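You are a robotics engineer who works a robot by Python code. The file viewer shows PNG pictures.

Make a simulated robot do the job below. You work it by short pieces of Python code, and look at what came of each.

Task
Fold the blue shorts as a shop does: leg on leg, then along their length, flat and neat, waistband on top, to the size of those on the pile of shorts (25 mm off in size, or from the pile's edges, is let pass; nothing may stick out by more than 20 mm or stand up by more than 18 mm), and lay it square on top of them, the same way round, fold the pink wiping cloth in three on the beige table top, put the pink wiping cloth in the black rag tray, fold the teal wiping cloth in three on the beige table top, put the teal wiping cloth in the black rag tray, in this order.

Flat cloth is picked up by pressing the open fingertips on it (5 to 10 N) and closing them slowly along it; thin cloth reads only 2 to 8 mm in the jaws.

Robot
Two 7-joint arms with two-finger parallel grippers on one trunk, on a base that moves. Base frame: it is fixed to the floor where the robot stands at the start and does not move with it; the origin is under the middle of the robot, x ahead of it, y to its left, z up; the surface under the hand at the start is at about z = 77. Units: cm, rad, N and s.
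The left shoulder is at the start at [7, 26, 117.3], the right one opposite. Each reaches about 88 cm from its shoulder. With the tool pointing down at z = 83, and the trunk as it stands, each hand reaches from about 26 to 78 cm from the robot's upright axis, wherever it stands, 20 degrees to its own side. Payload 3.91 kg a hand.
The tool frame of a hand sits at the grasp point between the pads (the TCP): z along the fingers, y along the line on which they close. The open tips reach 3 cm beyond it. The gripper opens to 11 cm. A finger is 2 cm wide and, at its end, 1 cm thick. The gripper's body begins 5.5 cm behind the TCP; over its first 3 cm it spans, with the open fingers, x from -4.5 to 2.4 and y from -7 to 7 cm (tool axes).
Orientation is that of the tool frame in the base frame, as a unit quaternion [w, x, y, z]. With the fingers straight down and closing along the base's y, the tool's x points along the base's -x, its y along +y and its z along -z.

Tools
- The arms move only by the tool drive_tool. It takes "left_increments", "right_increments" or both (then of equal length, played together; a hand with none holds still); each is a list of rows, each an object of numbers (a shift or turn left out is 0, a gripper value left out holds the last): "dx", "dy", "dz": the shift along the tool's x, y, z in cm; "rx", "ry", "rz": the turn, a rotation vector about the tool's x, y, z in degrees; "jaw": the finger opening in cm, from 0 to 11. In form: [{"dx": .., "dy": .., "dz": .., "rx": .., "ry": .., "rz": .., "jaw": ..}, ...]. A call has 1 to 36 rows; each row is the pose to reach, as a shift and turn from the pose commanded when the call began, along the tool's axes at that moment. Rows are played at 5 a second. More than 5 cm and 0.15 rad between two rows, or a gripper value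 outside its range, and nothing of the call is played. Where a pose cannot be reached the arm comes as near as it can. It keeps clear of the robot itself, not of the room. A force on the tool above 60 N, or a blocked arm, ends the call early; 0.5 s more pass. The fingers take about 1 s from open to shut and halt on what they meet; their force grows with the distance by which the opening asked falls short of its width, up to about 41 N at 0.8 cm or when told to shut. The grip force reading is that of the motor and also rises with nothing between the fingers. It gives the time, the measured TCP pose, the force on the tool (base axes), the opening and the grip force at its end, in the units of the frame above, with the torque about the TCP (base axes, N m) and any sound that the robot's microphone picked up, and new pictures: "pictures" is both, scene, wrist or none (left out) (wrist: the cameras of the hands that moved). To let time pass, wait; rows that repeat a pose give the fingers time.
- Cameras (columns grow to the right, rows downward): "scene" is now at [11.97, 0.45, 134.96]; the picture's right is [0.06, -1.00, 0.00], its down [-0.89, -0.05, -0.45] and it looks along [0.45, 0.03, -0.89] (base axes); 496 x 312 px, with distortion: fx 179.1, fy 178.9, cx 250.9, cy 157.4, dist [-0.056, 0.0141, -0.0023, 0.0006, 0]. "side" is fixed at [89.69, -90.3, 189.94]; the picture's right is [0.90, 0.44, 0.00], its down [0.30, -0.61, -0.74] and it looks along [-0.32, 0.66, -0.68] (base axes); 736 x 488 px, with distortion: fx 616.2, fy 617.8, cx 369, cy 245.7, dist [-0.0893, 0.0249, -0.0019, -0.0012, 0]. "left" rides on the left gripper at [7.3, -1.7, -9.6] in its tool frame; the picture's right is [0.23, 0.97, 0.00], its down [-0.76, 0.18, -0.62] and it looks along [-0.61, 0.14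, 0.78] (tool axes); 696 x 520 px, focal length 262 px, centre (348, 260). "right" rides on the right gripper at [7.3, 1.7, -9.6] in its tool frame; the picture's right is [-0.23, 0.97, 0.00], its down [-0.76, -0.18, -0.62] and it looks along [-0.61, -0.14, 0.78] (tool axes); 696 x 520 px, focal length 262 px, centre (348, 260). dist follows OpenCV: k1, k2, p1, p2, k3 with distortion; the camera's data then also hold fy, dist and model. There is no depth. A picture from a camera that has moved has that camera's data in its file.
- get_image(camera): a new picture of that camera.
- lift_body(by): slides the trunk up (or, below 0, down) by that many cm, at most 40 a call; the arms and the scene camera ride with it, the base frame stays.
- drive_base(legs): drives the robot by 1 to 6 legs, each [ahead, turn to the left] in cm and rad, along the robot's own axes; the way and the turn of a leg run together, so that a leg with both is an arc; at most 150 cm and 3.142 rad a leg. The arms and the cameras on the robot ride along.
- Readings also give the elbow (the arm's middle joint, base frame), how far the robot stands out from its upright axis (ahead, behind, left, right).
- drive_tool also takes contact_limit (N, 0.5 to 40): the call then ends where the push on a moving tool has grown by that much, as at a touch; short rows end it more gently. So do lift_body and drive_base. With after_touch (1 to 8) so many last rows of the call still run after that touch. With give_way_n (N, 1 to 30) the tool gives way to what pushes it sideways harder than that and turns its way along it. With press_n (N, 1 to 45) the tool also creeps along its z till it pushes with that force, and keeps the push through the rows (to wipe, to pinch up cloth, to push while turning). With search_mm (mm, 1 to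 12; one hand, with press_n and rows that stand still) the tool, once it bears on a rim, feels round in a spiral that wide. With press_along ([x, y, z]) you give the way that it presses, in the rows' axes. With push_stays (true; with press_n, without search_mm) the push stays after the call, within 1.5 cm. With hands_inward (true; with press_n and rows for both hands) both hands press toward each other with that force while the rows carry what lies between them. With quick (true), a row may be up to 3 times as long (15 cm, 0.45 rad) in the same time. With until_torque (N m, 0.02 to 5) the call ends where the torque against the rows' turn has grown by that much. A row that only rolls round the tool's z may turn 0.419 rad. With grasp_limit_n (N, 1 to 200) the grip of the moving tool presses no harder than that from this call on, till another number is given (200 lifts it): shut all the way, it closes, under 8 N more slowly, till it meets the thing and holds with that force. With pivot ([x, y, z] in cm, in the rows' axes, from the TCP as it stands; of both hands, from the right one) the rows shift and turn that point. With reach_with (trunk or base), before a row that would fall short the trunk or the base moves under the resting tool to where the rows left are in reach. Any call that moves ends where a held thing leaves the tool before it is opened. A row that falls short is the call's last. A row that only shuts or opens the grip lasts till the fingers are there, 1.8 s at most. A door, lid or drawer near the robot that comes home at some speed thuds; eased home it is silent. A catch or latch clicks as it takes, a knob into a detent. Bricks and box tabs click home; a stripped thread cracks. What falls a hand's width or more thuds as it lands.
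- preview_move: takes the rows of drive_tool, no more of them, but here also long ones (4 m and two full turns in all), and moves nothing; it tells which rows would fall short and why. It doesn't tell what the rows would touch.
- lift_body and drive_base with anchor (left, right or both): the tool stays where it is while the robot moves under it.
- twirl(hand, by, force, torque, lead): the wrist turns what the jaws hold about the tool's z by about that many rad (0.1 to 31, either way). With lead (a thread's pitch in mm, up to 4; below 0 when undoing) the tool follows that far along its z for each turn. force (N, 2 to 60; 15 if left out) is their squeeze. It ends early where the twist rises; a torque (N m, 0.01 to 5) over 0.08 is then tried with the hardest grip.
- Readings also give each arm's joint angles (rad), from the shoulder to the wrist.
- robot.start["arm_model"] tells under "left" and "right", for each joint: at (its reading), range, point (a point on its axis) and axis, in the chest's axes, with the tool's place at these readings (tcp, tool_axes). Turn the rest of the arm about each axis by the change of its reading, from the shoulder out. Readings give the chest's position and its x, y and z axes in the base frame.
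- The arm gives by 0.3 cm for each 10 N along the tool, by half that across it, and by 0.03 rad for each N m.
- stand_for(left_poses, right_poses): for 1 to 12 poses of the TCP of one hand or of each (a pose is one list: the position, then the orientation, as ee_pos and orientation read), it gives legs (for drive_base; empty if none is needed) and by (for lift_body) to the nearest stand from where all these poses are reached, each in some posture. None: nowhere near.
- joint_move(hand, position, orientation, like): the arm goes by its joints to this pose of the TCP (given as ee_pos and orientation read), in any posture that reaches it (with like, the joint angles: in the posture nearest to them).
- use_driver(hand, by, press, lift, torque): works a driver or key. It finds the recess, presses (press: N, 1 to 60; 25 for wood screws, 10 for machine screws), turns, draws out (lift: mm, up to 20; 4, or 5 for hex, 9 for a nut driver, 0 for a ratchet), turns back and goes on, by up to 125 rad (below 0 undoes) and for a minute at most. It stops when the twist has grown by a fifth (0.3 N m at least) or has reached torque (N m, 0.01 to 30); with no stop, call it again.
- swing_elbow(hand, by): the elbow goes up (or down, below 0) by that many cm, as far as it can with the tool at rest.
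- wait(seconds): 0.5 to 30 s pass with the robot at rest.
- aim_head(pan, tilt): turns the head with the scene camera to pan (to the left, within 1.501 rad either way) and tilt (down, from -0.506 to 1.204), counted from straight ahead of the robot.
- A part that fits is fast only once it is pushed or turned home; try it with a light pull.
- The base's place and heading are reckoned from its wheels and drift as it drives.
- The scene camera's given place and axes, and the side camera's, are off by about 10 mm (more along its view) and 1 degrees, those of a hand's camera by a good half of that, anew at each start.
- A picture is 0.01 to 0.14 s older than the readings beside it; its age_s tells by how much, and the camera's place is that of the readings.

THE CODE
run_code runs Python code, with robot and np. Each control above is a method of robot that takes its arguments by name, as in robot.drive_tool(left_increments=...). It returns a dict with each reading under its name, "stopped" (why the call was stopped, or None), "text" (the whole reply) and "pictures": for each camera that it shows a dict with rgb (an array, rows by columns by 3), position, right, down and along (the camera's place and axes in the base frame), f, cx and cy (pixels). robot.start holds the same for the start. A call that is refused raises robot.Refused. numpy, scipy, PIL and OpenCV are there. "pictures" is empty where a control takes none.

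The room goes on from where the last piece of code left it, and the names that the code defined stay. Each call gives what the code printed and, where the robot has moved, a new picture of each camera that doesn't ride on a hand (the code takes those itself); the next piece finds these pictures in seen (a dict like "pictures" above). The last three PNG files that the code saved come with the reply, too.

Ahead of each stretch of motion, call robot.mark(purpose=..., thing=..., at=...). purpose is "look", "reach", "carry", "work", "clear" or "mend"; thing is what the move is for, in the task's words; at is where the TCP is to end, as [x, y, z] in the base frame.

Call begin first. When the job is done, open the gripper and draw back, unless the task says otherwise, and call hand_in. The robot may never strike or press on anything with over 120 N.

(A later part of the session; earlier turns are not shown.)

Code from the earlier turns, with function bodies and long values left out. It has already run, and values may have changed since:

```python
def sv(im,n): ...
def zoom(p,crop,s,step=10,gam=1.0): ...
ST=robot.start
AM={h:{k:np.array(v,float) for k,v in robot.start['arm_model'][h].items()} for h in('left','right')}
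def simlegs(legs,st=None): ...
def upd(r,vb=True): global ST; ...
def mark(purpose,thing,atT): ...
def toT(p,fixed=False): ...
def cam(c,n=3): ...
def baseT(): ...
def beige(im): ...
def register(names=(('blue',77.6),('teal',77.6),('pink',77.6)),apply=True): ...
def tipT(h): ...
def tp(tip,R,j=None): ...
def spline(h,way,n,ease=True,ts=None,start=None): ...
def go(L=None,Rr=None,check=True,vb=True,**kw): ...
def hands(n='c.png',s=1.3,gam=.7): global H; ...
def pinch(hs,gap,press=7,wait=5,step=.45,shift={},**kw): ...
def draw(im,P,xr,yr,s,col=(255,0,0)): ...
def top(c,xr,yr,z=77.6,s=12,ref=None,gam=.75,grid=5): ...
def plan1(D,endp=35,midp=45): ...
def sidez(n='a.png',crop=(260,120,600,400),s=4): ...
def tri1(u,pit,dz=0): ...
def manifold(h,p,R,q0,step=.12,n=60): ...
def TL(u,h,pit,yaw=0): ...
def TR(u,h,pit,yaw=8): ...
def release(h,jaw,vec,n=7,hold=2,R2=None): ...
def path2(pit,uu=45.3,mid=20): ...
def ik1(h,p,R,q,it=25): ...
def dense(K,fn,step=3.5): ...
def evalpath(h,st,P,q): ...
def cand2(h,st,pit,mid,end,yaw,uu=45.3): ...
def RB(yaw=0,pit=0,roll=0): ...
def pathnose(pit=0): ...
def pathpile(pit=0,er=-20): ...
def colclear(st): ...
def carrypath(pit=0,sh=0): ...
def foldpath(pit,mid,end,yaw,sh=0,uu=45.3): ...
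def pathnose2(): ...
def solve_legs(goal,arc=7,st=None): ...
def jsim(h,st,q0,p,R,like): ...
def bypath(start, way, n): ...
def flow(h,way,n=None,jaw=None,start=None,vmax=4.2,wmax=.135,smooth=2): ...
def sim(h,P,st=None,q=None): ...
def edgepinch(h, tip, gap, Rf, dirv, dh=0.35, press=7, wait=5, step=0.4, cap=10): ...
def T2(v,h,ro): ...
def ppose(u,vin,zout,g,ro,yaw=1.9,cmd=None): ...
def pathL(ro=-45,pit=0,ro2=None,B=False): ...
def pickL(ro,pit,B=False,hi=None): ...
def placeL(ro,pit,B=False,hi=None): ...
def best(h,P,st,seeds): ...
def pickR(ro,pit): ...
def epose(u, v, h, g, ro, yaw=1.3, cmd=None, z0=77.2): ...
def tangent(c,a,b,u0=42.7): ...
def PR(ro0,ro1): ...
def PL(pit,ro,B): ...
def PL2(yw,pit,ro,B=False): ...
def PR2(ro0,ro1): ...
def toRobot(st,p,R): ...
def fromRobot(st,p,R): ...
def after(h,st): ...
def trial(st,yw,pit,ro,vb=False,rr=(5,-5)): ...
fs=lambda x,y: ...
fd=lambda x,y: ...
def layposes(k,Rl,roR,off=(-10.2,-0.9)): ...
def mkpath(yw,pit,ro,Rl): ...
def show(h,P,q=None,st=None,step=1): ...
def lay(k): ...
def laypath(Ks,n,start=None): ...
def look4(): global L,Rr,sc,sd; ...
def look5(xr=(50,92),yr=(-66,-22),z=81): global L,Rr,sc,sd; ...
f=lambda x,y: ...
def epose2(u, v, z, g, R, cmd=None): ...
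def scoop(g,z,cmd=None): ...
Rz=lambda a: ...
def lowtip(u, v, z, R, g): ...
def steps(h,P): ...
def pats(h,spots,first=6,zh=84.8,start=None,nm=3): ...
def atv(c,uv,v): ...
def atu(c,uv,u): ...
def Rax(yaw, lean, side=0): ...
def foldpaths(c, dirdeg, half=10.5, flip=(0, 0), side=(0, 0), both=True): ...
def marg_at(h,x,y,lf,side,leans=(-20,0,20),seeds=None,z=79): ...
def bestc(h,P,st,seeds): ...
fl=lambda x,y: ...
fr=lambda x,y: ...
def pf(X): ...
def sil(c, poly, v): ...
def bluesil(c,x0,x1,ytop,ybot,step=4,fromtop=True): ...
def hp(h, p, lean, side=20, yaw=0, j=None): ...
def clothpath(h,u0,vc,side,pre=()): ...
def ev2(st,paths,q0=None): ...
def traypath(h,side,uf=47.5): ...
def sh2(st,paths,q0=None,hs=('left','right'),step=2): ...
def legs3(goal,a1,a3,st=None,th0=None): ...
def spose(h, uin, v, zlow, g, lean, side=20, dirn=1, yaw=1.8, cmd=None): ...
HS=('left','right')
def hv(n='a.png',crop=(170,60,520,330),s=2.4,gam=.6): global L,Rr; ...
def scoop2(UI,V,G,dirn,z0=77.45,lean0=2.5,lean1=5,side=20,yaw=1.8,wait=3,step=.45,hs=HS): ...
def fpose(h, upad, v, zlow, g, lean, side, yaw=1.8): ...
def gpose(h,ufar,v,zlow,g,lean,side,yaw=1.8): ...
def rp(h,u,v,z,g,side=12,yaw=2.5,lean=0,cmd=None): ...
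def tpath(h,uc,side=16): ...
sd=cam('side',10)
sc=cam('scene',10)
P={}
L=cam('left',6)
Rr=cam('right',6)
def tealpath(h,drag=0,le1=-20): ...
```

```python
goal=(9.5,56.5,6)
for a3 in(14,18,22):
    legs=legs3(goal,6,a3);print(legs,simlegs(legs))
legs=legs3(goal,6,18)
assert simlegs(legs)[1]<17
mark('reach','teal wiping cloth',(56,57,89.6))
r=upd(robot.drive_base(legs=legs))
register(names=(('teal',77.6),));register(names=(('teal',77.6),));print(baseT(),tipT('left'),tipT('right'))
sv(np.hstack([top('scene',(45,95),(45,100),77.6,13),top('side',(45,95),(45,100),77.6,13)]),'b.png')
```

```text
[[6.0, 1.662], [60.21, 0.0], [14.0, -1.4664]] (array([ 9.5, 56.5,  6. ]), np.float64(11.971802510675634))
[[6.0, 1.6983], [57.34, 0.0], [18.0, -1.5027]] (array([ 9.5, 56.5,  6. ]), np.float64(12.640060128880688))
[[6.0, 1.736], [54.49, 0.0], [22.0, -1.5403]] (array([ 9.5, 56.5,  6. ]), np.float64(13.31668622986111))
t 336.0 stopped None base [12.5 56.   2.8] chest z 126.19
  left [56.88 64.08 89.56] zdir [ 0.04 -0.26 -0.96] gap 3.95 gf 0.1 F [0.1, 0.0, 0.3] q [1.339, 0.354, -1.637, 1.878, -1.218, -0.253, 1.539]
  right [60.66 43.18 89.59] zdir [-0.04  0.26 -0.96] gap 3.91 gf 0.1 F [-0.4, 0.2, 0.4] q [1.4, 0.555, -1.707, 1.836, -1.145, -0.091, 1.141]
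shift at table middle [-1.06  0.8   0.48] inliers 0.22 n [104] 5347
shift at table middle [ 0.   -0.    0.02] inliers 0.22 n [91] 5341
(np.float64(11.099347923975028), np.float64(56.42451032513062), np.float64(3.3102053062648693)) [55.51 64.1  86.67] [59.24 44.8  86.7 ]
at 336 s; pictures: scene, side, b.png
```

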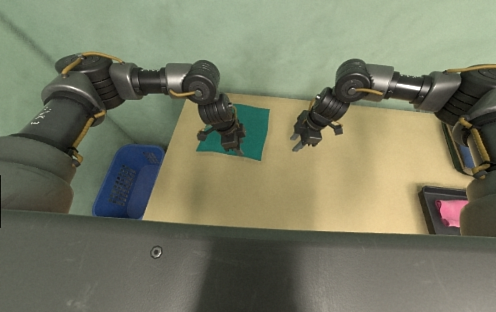

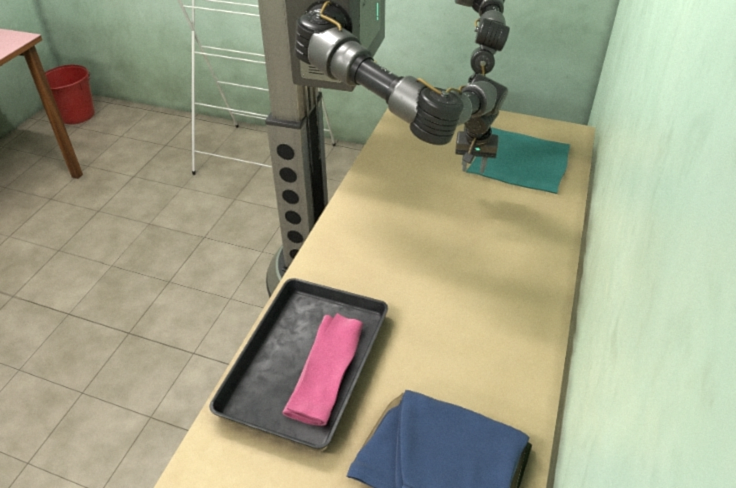

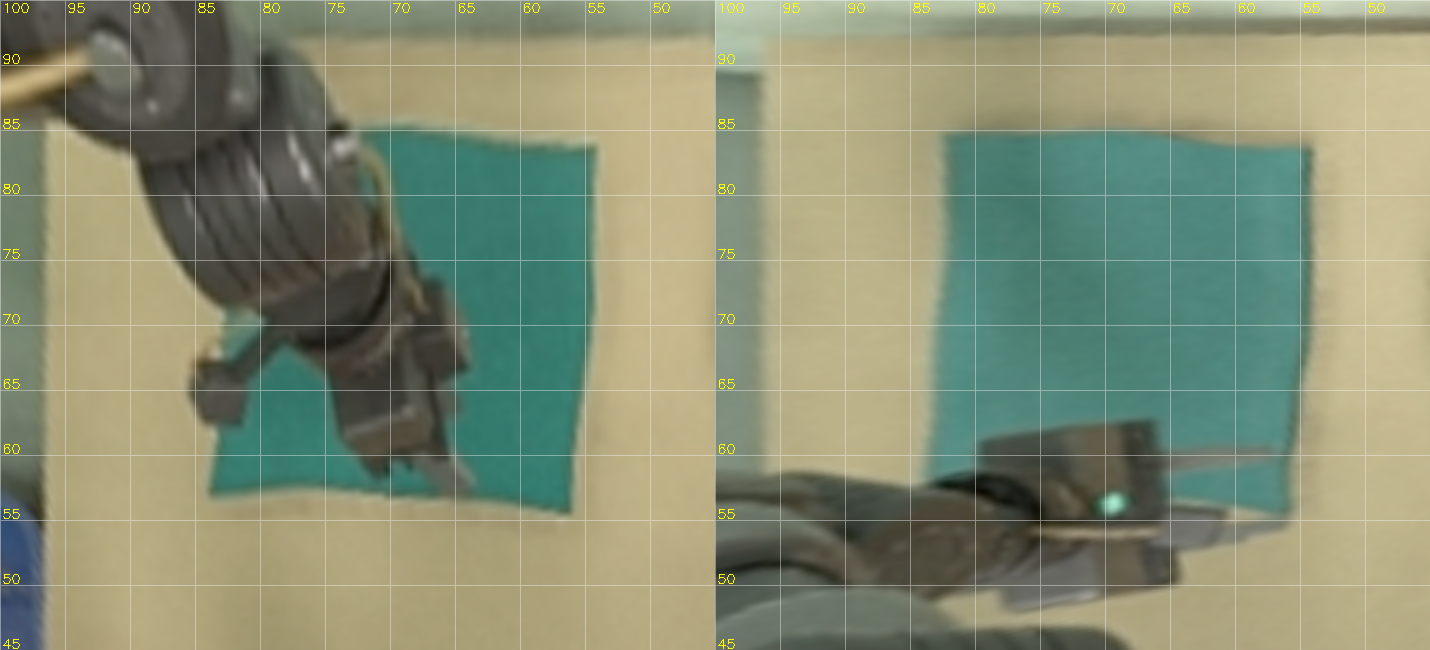

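```python
mark('reach','teal wiping cloth',(57.3,70,83))
UI={'left':59.2,'right':58.0};V={'left':79.7,'right':60.4}
P={}
for h in HS:
    t=tipT(h);e=spose(h,UI[h],V[h],80.0,3.2,2,20,1,-2.5);te=e[0]+3*e[1][:,2]
    m=t+.7*(te-t);m[2]=84
    P[h]=spline(h,[hp(h,m,1.5,18.5,0,3.4),e],11);print(steps(h,P[h]));sim(h,P[h])
go(P['left'],P['right'])
hv()
sv(np.hstack([top(L,(48,76),(64,90),77.55,24,grid=2),top(Rr,(48,76),(50,76),77.55,24,grid=2)]),'b.png')
sv(np.hstack([top('scene',(45,95),(45,100),77.6,13),top('side',(45,95),(45,100),77.6,13)]),'c.png')
```

```text
(np.float64(1.98), 0.027)
left rows 11 margin 0.26 jump 0.09 end [ 1.22  0.74 -1.68  1.74 -0.98 -0.1   0.8 ]
(np.float64(1.95), 0.028)
right rows 11 margin 0.33 jump 0.05 end [ 1.22  0.23 -1.72  1.69 -1.01 -0.37  1.41]
t 338.5 stopped None base [11.1 56.4  3.3] chest z 126.22
  left [57.57 80.94 83.18] zdir [ 0.02 -0.34 -0.94] gap 3.36 gf 0.1 F [0.0, 0.1, 0.2] q [1.223, 0.733, -1.674, 1.724, -0.988, -0.091, 0.794]
  right [56.25 59.48 83.13] zdir [ 0.05  0.34 -0.94] gap 3.33 gf 0.1 F [-0.3, 0.5, 0.5] q [1.218, 0.223, -1.714, 1.676, -1.012, -0.365, 1.4]
at 339 s; pictures: scene, side, a.png, b.png, c.png
```

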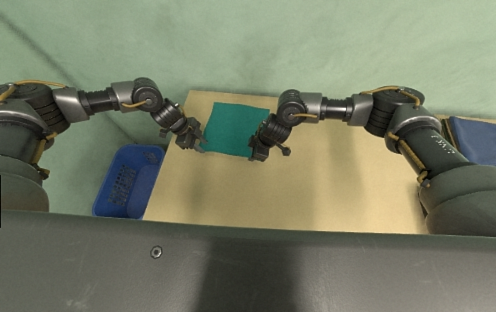

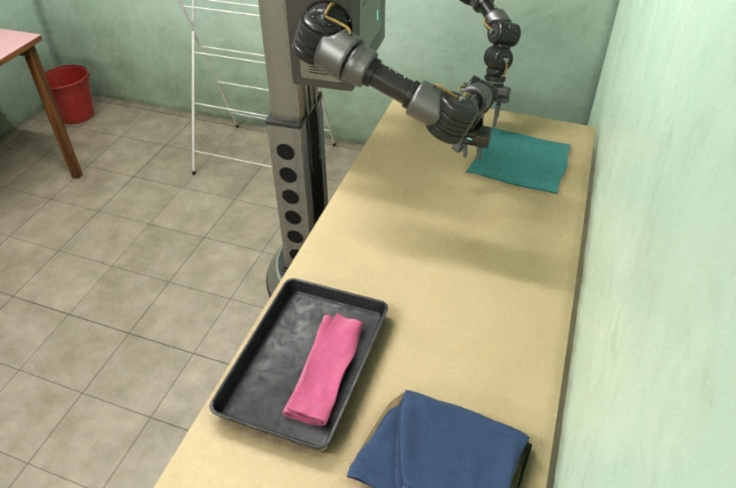

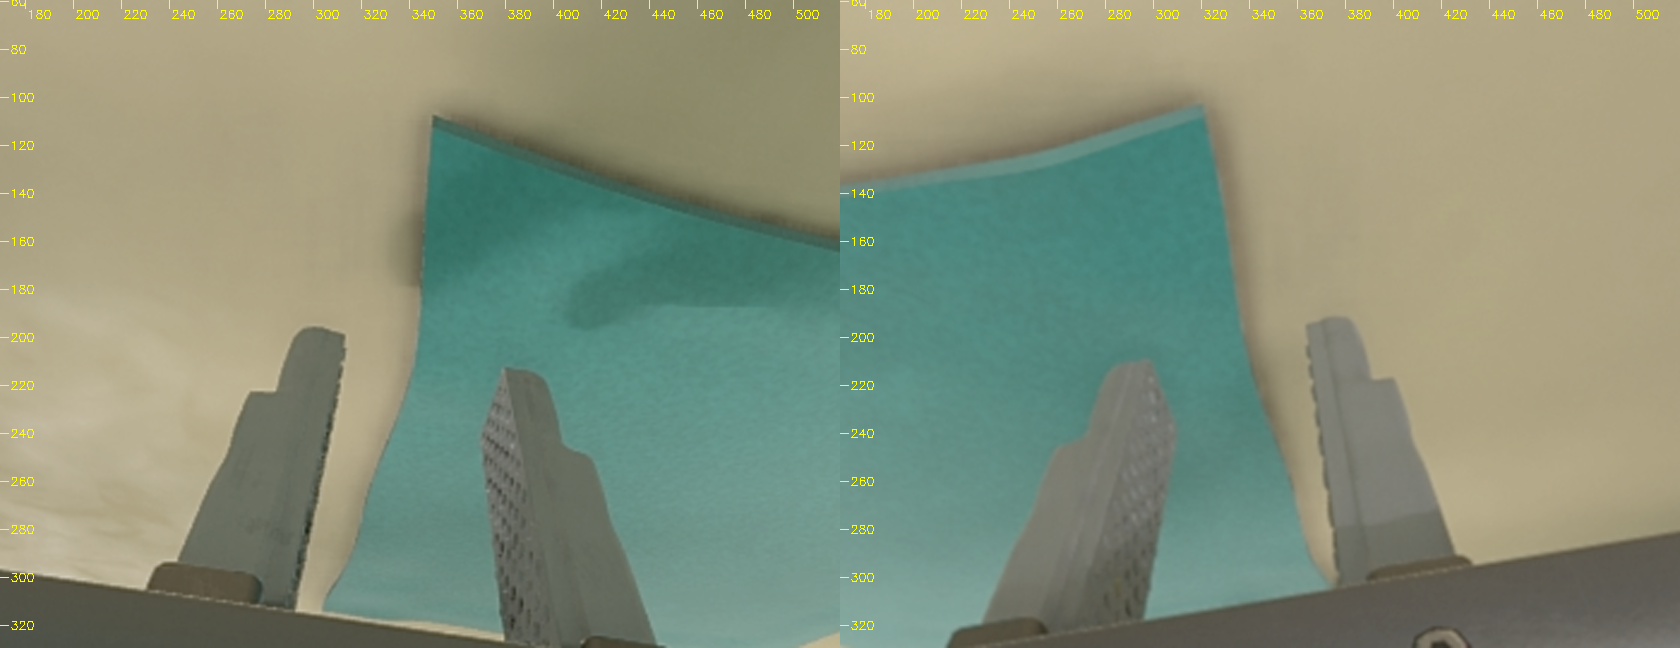

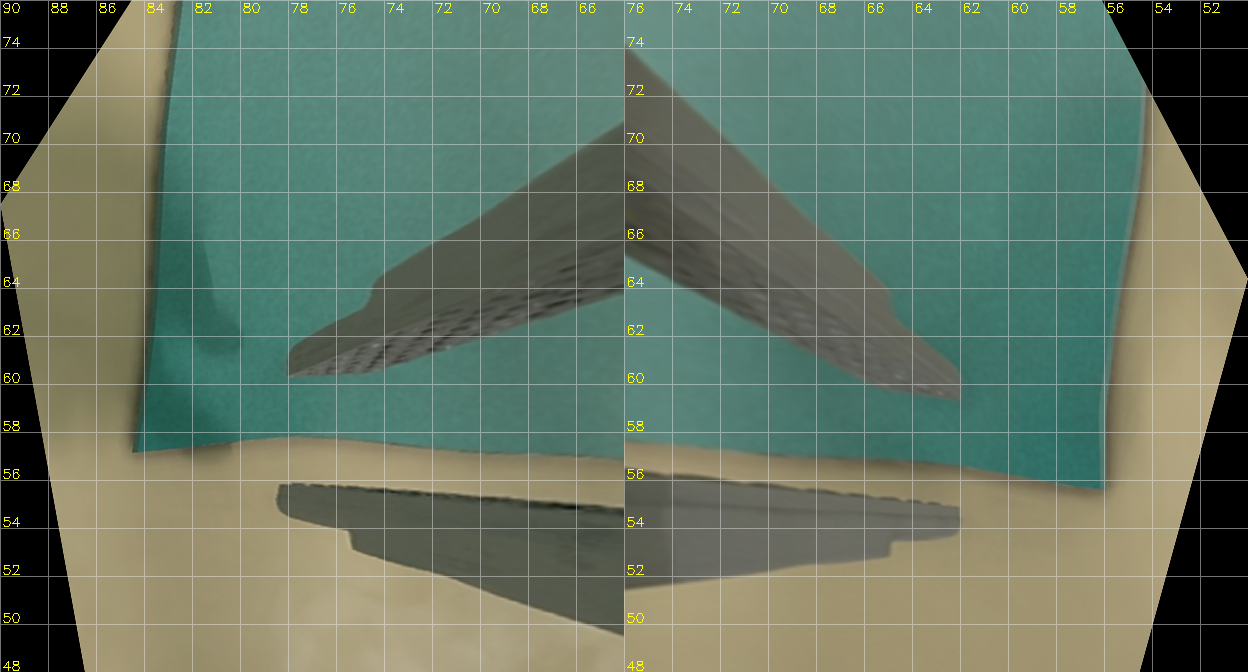

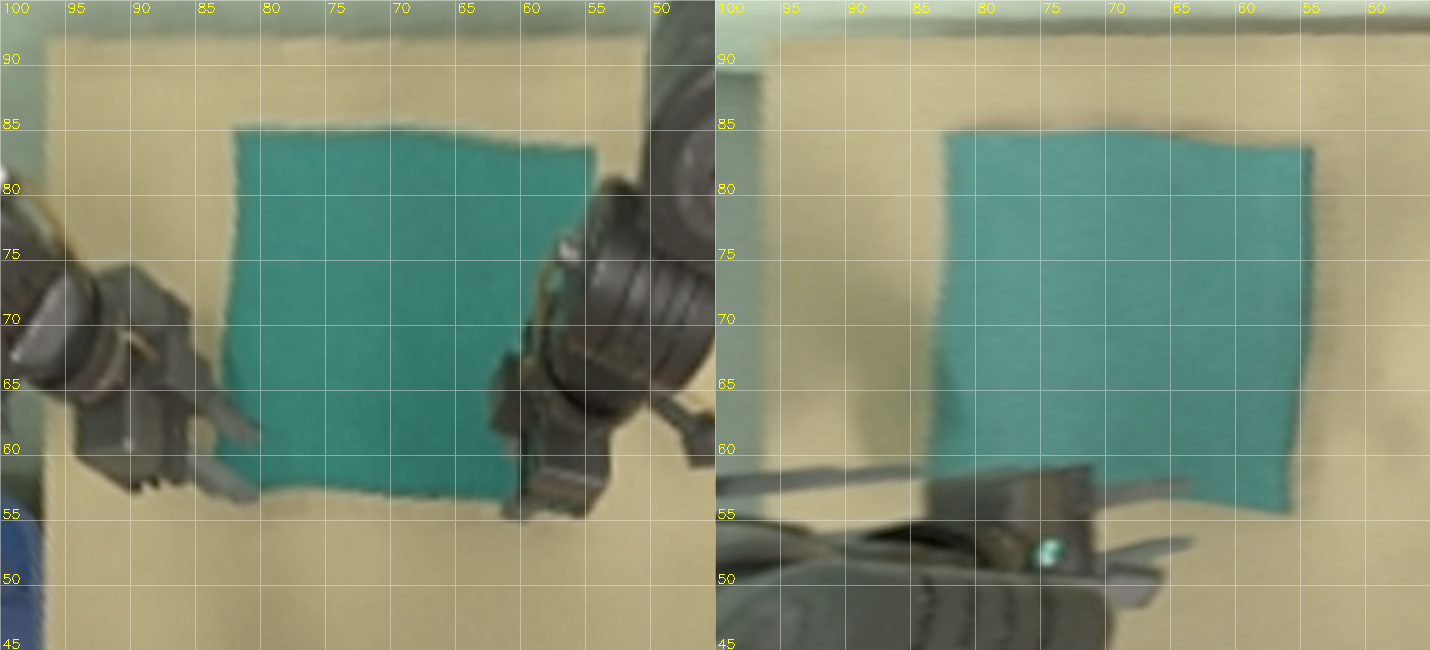

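```python
UI={'left':59.6,'right':58.25};V={'left':80.0,'right':60.4}
S=scoop2(UI,V,3.1,1,yaw=-3,lean0=2,lean1=4.5,wait=2,step=.5)
P={h:spline(h,[S[h][0]],4) for h in HS}
go(P['left'],P['right'],vb=False)
go(S['left'][1:-1],S['right'][1:-1],check=False,press_n=6)
print(tipT('left'),tipT('right'))
hv()
```

```text
t 346.5 stopped None base [11.1 56.4  3.3] chest z 126.22
  left [59.07 80.89 80.45] zdir [ 0.05 -0.35 -0.94] gap 0.72 gf 8.1 F [-2.1, 0.3, 6.1] q [1.173, 0.702, -1.679, 1.623, -0.918, -0.108, 0.698]
  right [57.49 59.61 80.43] zdir [ 0.09  0.34 -0.94] gap 0.78 gf 6.5 F [-2.1, 0.7, 6.4] q [1.173, 0.215, -1.733, 1.59, -0.939, -0.403, 1.302]
[59.23 79.85 77.64] [57.76 60.62 77.62]
at 347 s; pictures: scene, side, a.png
```

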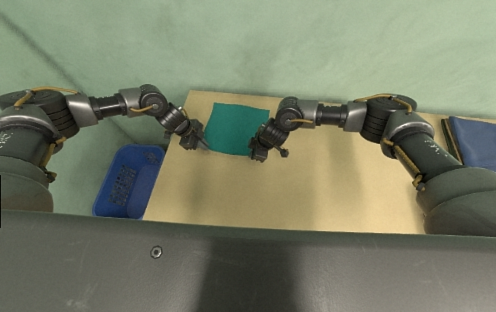

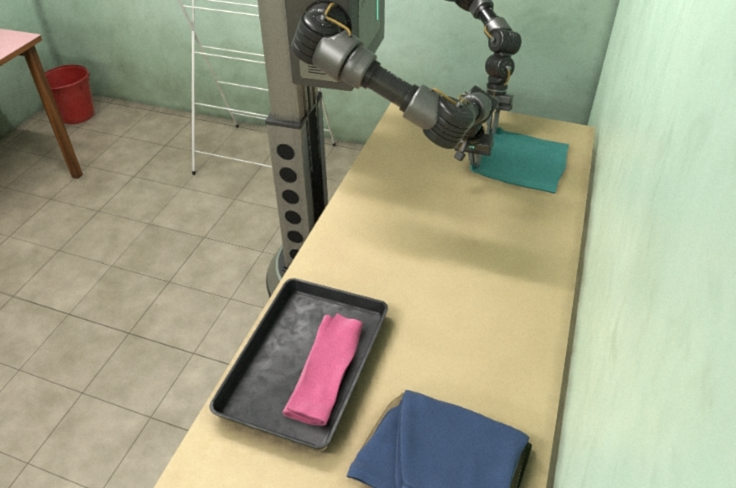

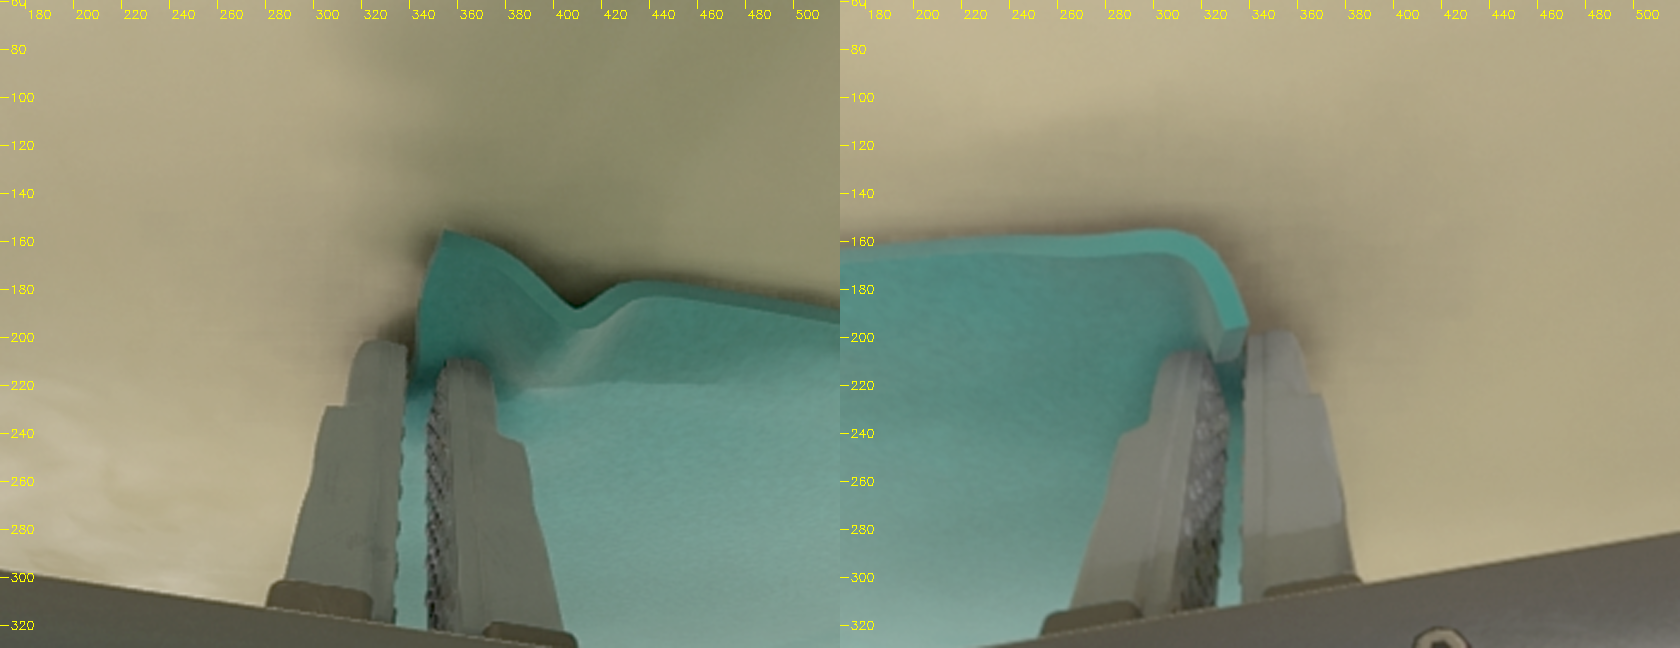

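```python
mark('work','teal wiping cloth',(42,70,82))
P={};T1={h:tipT(h) for h in HS}
for h in HS:
    t=T1[h]
    P[h]=[hp(h,t+[0,0,.15],4.5,20,-3,0),hp(h,t+[0,0,.4],4.5,20,-3,0),hp(h,t+[-.3,0,.8],5,20,-3,0),hp(h,t+[-.9,0,1.3],5.5,20,-3,0)]
go(P['left'],P['right'])
if all(ST[h+'_finger_gap']>.15 and ST[h+'_finger_force']>20 for h in HS):
    for h,du in(('left',-17.4),('right',-16.6)):
        t=T1[h];P[h]=spline(h,[hp(h,t+[du,0,1.5],8,20,-1,0)],12)
    go(P['left'],P['right'])
hv()
sv(np.hstack([top('scene',(32,78),(48,92),77.6,16),top('side',(32,78),(48,92),77.6,16)]),'c.png')
```

```text
t 347.9 stopped None base [11.1 56.4  3.3] chest z 126.22
  left [58.19 80.92 81.46] zdir [ 0.07 -0.34 -0.94] gap 0.25 gf 40.9 F [0.4, 0.3, 1.0] q [1.176, 0.735, -1.67, 1.705, -0.923, -0.15, 0.719]
  right [56.71 59.61 81.52] zdir [ 0.11  0.33 -0.94] gap 0.27 gf 35.1 F [-0.2, 0.5, 0.7] q [1.183, 0.216, -1.726, 1.656, -0.977, -0.45, 1.368]
t 350.8 stopped None base [11.1 56.4  3.3] chest z 126.12
  left [41.44 80.89 81.86] zdir [ 0.13 -0.35 -0.93] gap 0.25 gf 40.7 F [0.1, 0.2, 0.1] q [0.997, 0.969, -1.731, 2.264, -0.801, -0.576, 0.852]
  right [40.71 59.63 81.83] zdir [ 0.14  0.34 -0.93] gap 0.27 gf 41.1 F [0.0, 0.7, 0.4] q [1.096, 0.099, -1.852, 2.086, -1.197, -0.843, 1.871]
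at 351 s; pictures: scene, side, a.png, c.png
```

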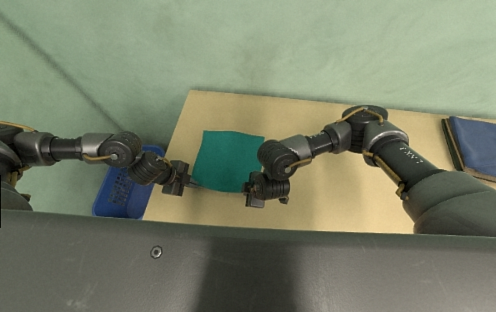

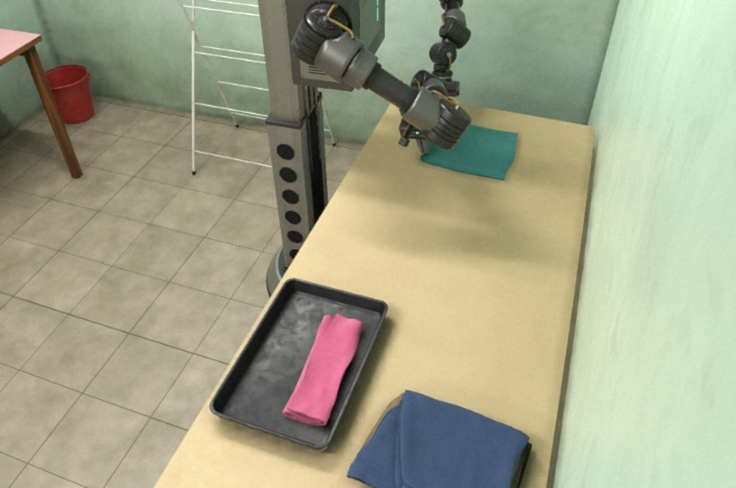

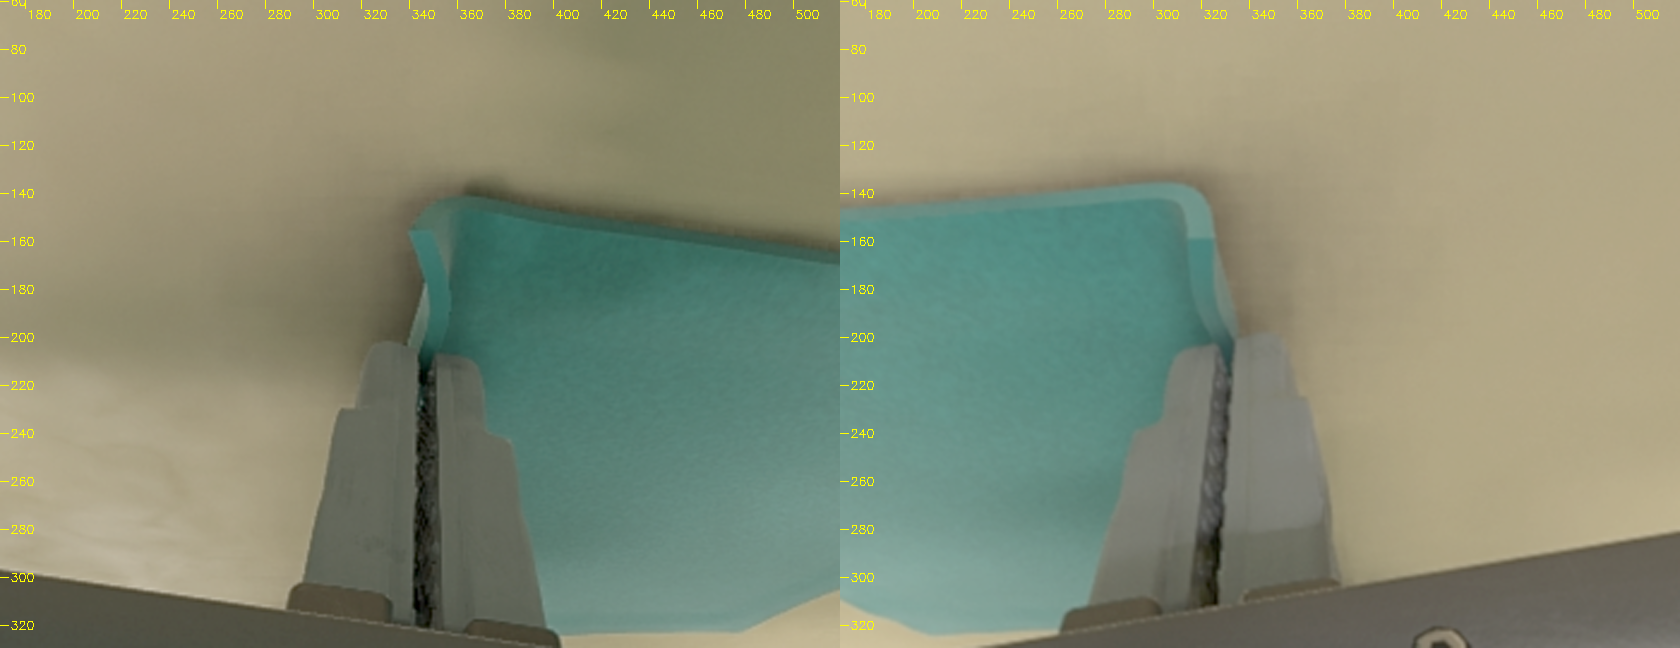

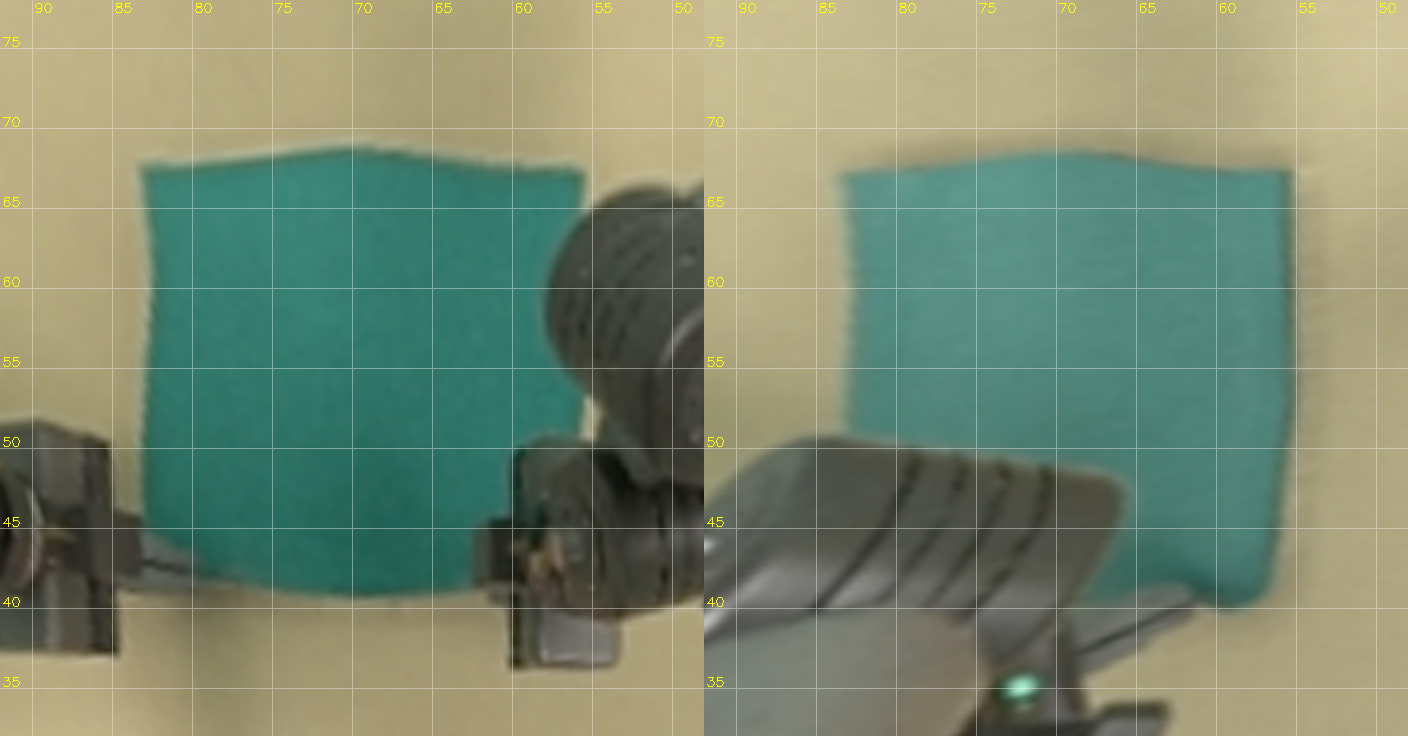

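```python
P={}
for h,ue,ve in(('left',56.0,79.0),('right',55.6,59.9)):
    t=tipT(h);v=t[1]
    P[h]=spline(h,[hp(h,(44.3,v-.1,81.6),3,20,-1,0),hp(h,(48.5,(v+ve)/2,83.6),-6,21,-.5,0),hp(h,(52.8,ve+.1,82.5),-16,23,0,0),hp(h,(ue,ve,79.9),-25,24,0,0)],15)
    print(steps(h,P[h]));sim(h,P[h])
go(P['left'],P['right'])
hv()
sv(np.hstack([top(L,(44,72),(62,88),77.6,24,grid=2),top(Rr,(44,72),(50,76),77.6,24,grid=2)]),'b.png')
sv(np.hstack([top('scene',(38,78),(48,92),77.9,18),top('side',(38,78),(48,92),77.9,18)]),'c.png')
```

```text
(np.float64(1.57), 0.056)
left rows 15 margin 0.24 jump 0.11 end [ 1.27  0.53 -1.78  1.29 -1.2   0.44  0.79]
(np.float64(1.59), 0.055)
right rows 15 margin 0.27 jump 0.1 end [ 1.2   0.19 -1.67  1.28 -1.09  0.26  1.22]
t 354.3 stopped None base [11.1 56.4  3.3] chest z 126.14
  left [57.17 80.15 82.44] zdir [-0.38 -0.41 -0.83] gap 0.25 gf 41.2 F [0.0, 0.0, 0.0] q [1.264, 0.524, -1.752, 1.271, -1.215, 0.438, 0.759]
  right [56.78 58.6  82.43] zdir [-0.39  0.41 -0.83] gap 0.25 gf 41.3 F [-0.1, -0.3, 1.1] q [1.201, 0.188, -1.669, 1.274, -1.089, 0.264, 1.21]
at 354 s; pictures: scene, side, a.png, b.png, c.png
```

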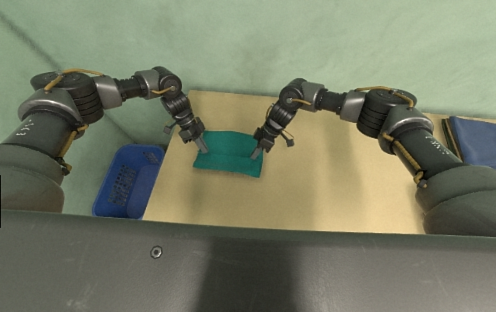

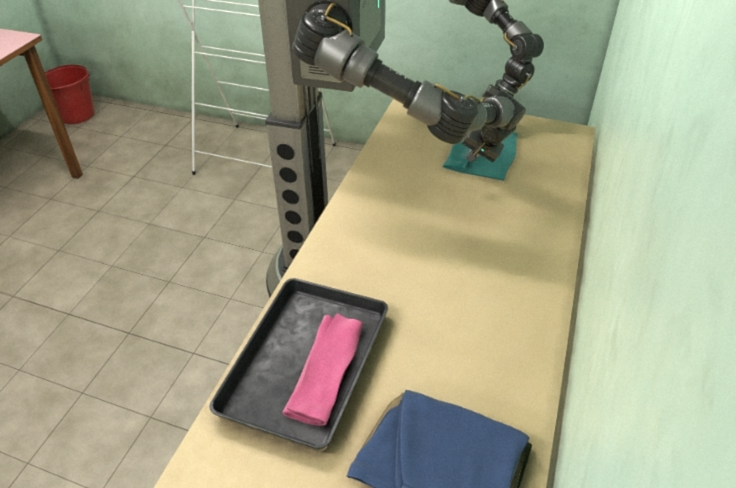

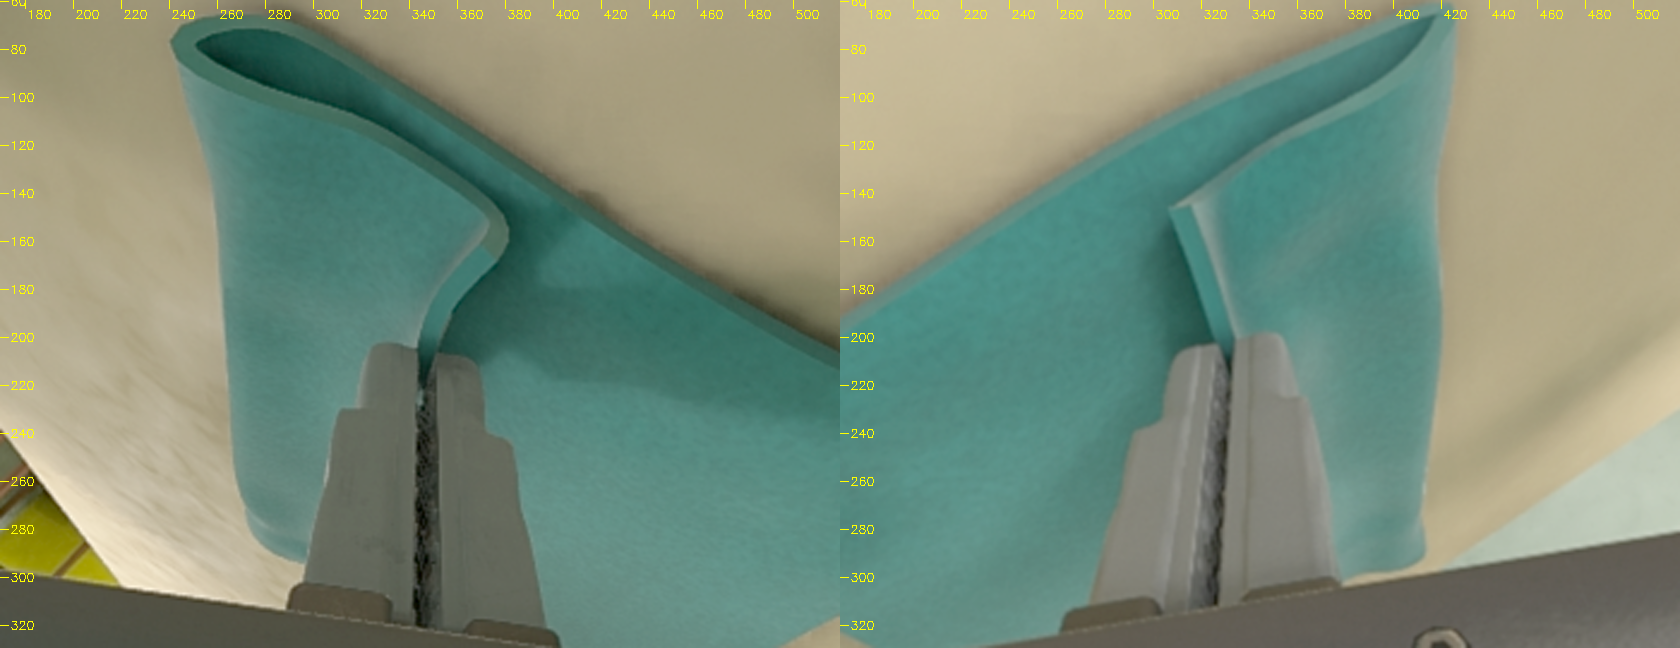

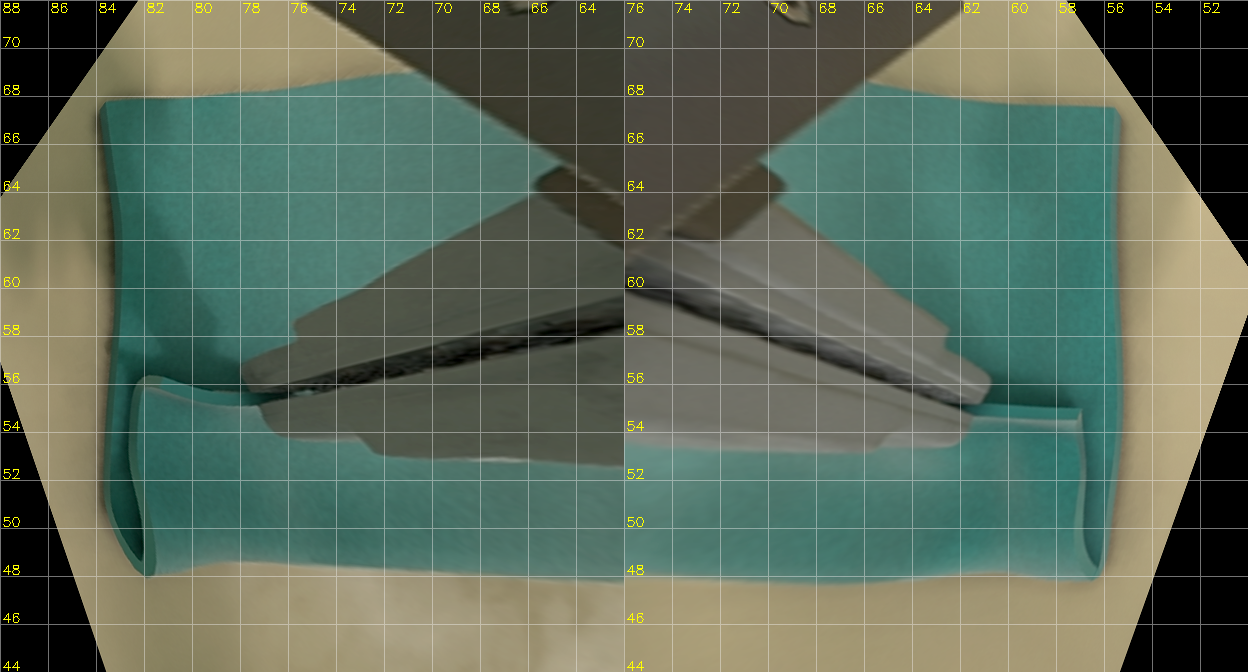

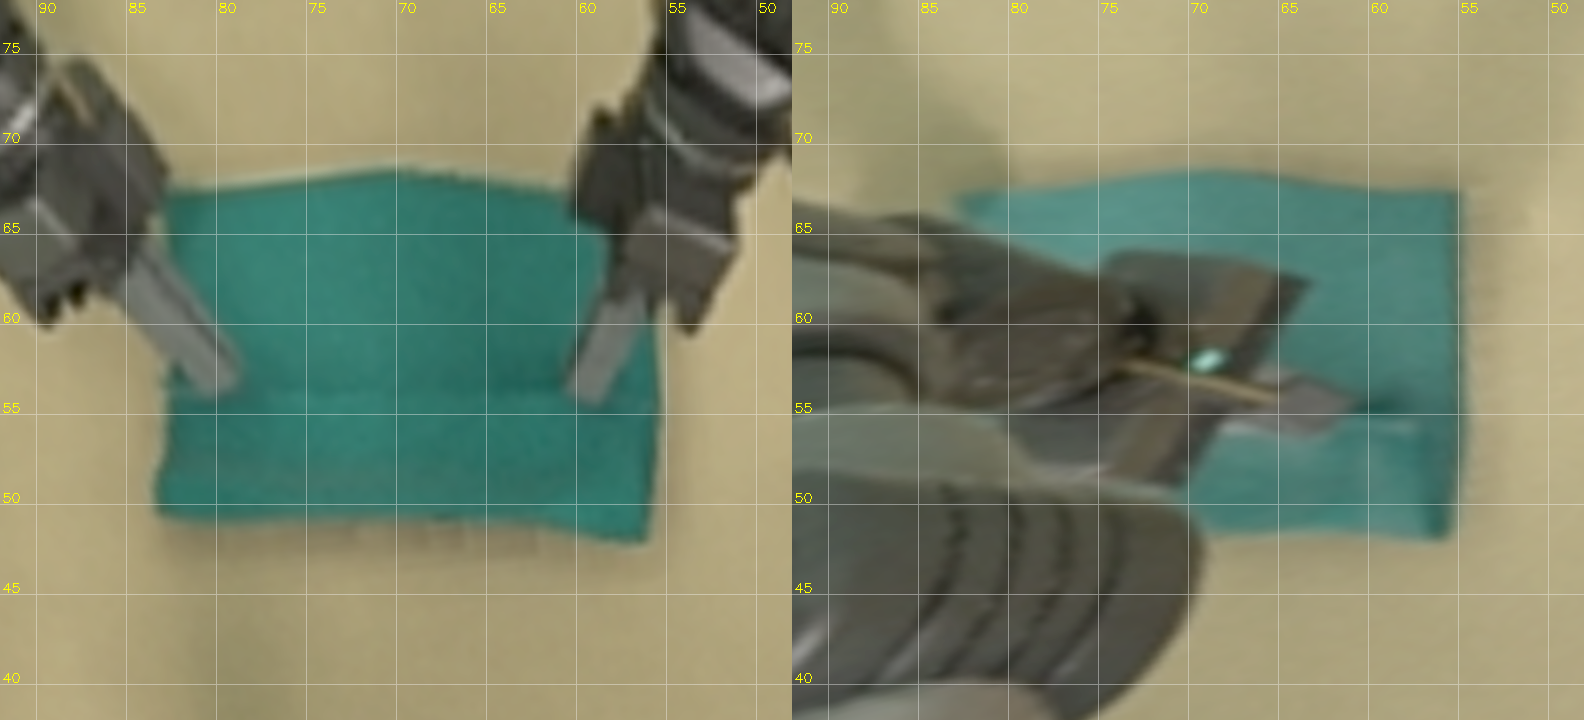

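```python
P={};UI={'left':66.0,'right':65.7};V={'left':79.4,'right':59.9}
for h,ue,ve in(('left',56.3,78.9),('right',56.4,59.8)):
    t=np.array([ue,ve,78.9])
    P[h]=spline(h,[hp(h,t,-25,24,0,0)],3)+[hp(h,t+[.1,0,.15],-24,24,0,1.6),hp(h,t+[.3,0,.45],-22,24,0,2.6)]
    P[h]+=spline(h,[hp(h,t+[2,0,2.4],-15,22,0,3.1),hp(h,t+[6,0,3.0],-8,21,0,3.1),spose(h,UI[h],V[h],80.0,3.1,-2,20,-1,0)],10,start=P[h][-1])
    print(steps(h,P[h]));sim(h,P[h])
go(P['left'],P['right'])
hv()
sv(np.hstack([top(L,(46,74),(62,88),77.7,24,grid=2),top(Rr,(46,74),(50,76),77.7,24,grid=2)]),'b.png')
sv(np.hstack([top('scene',(38,78),(48,92),77.9,18),top('side',(38,78),(48,92),77.9,18)]),'c.png')
```

```text
(np.float64(1.68), 0.052)
left rows 15 margin 0.26 jump 0.05 end [ 1.31  0.5  -1.74  1.22 -1.03  0.18  0.67]
(np.float64(1.61), 0.05)
right rows 15 margin 0.38 jump 0.04 end [ 1.3   0.13 -1.74  1.17 -0.98  0.03  1.08]
t 357.9 stopped None base [11.1 56.4  3.3] chest z 126.1
  left [67.59 80.43 83.12] zdir [-0.04 -0.34 -0.94] gap 3.17 gf 0.1 F [-0.1, -0.3, 0.1] q [1.325, 0.487, -1.759, 1.197, -1.03, 0.202, 0.674]
  right [67.35 58.94 83.18] zdir [-0.03  0.34 -0.94] gap 3.06 gf 0.1 F [-0.1, 0.4, 0.8] q [1.295, 0.12, -1.726, 1.141, -1.002, 0.026, 1.065]
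at 358 s; pictures: scene, side, a.png, b.png, c.png
```

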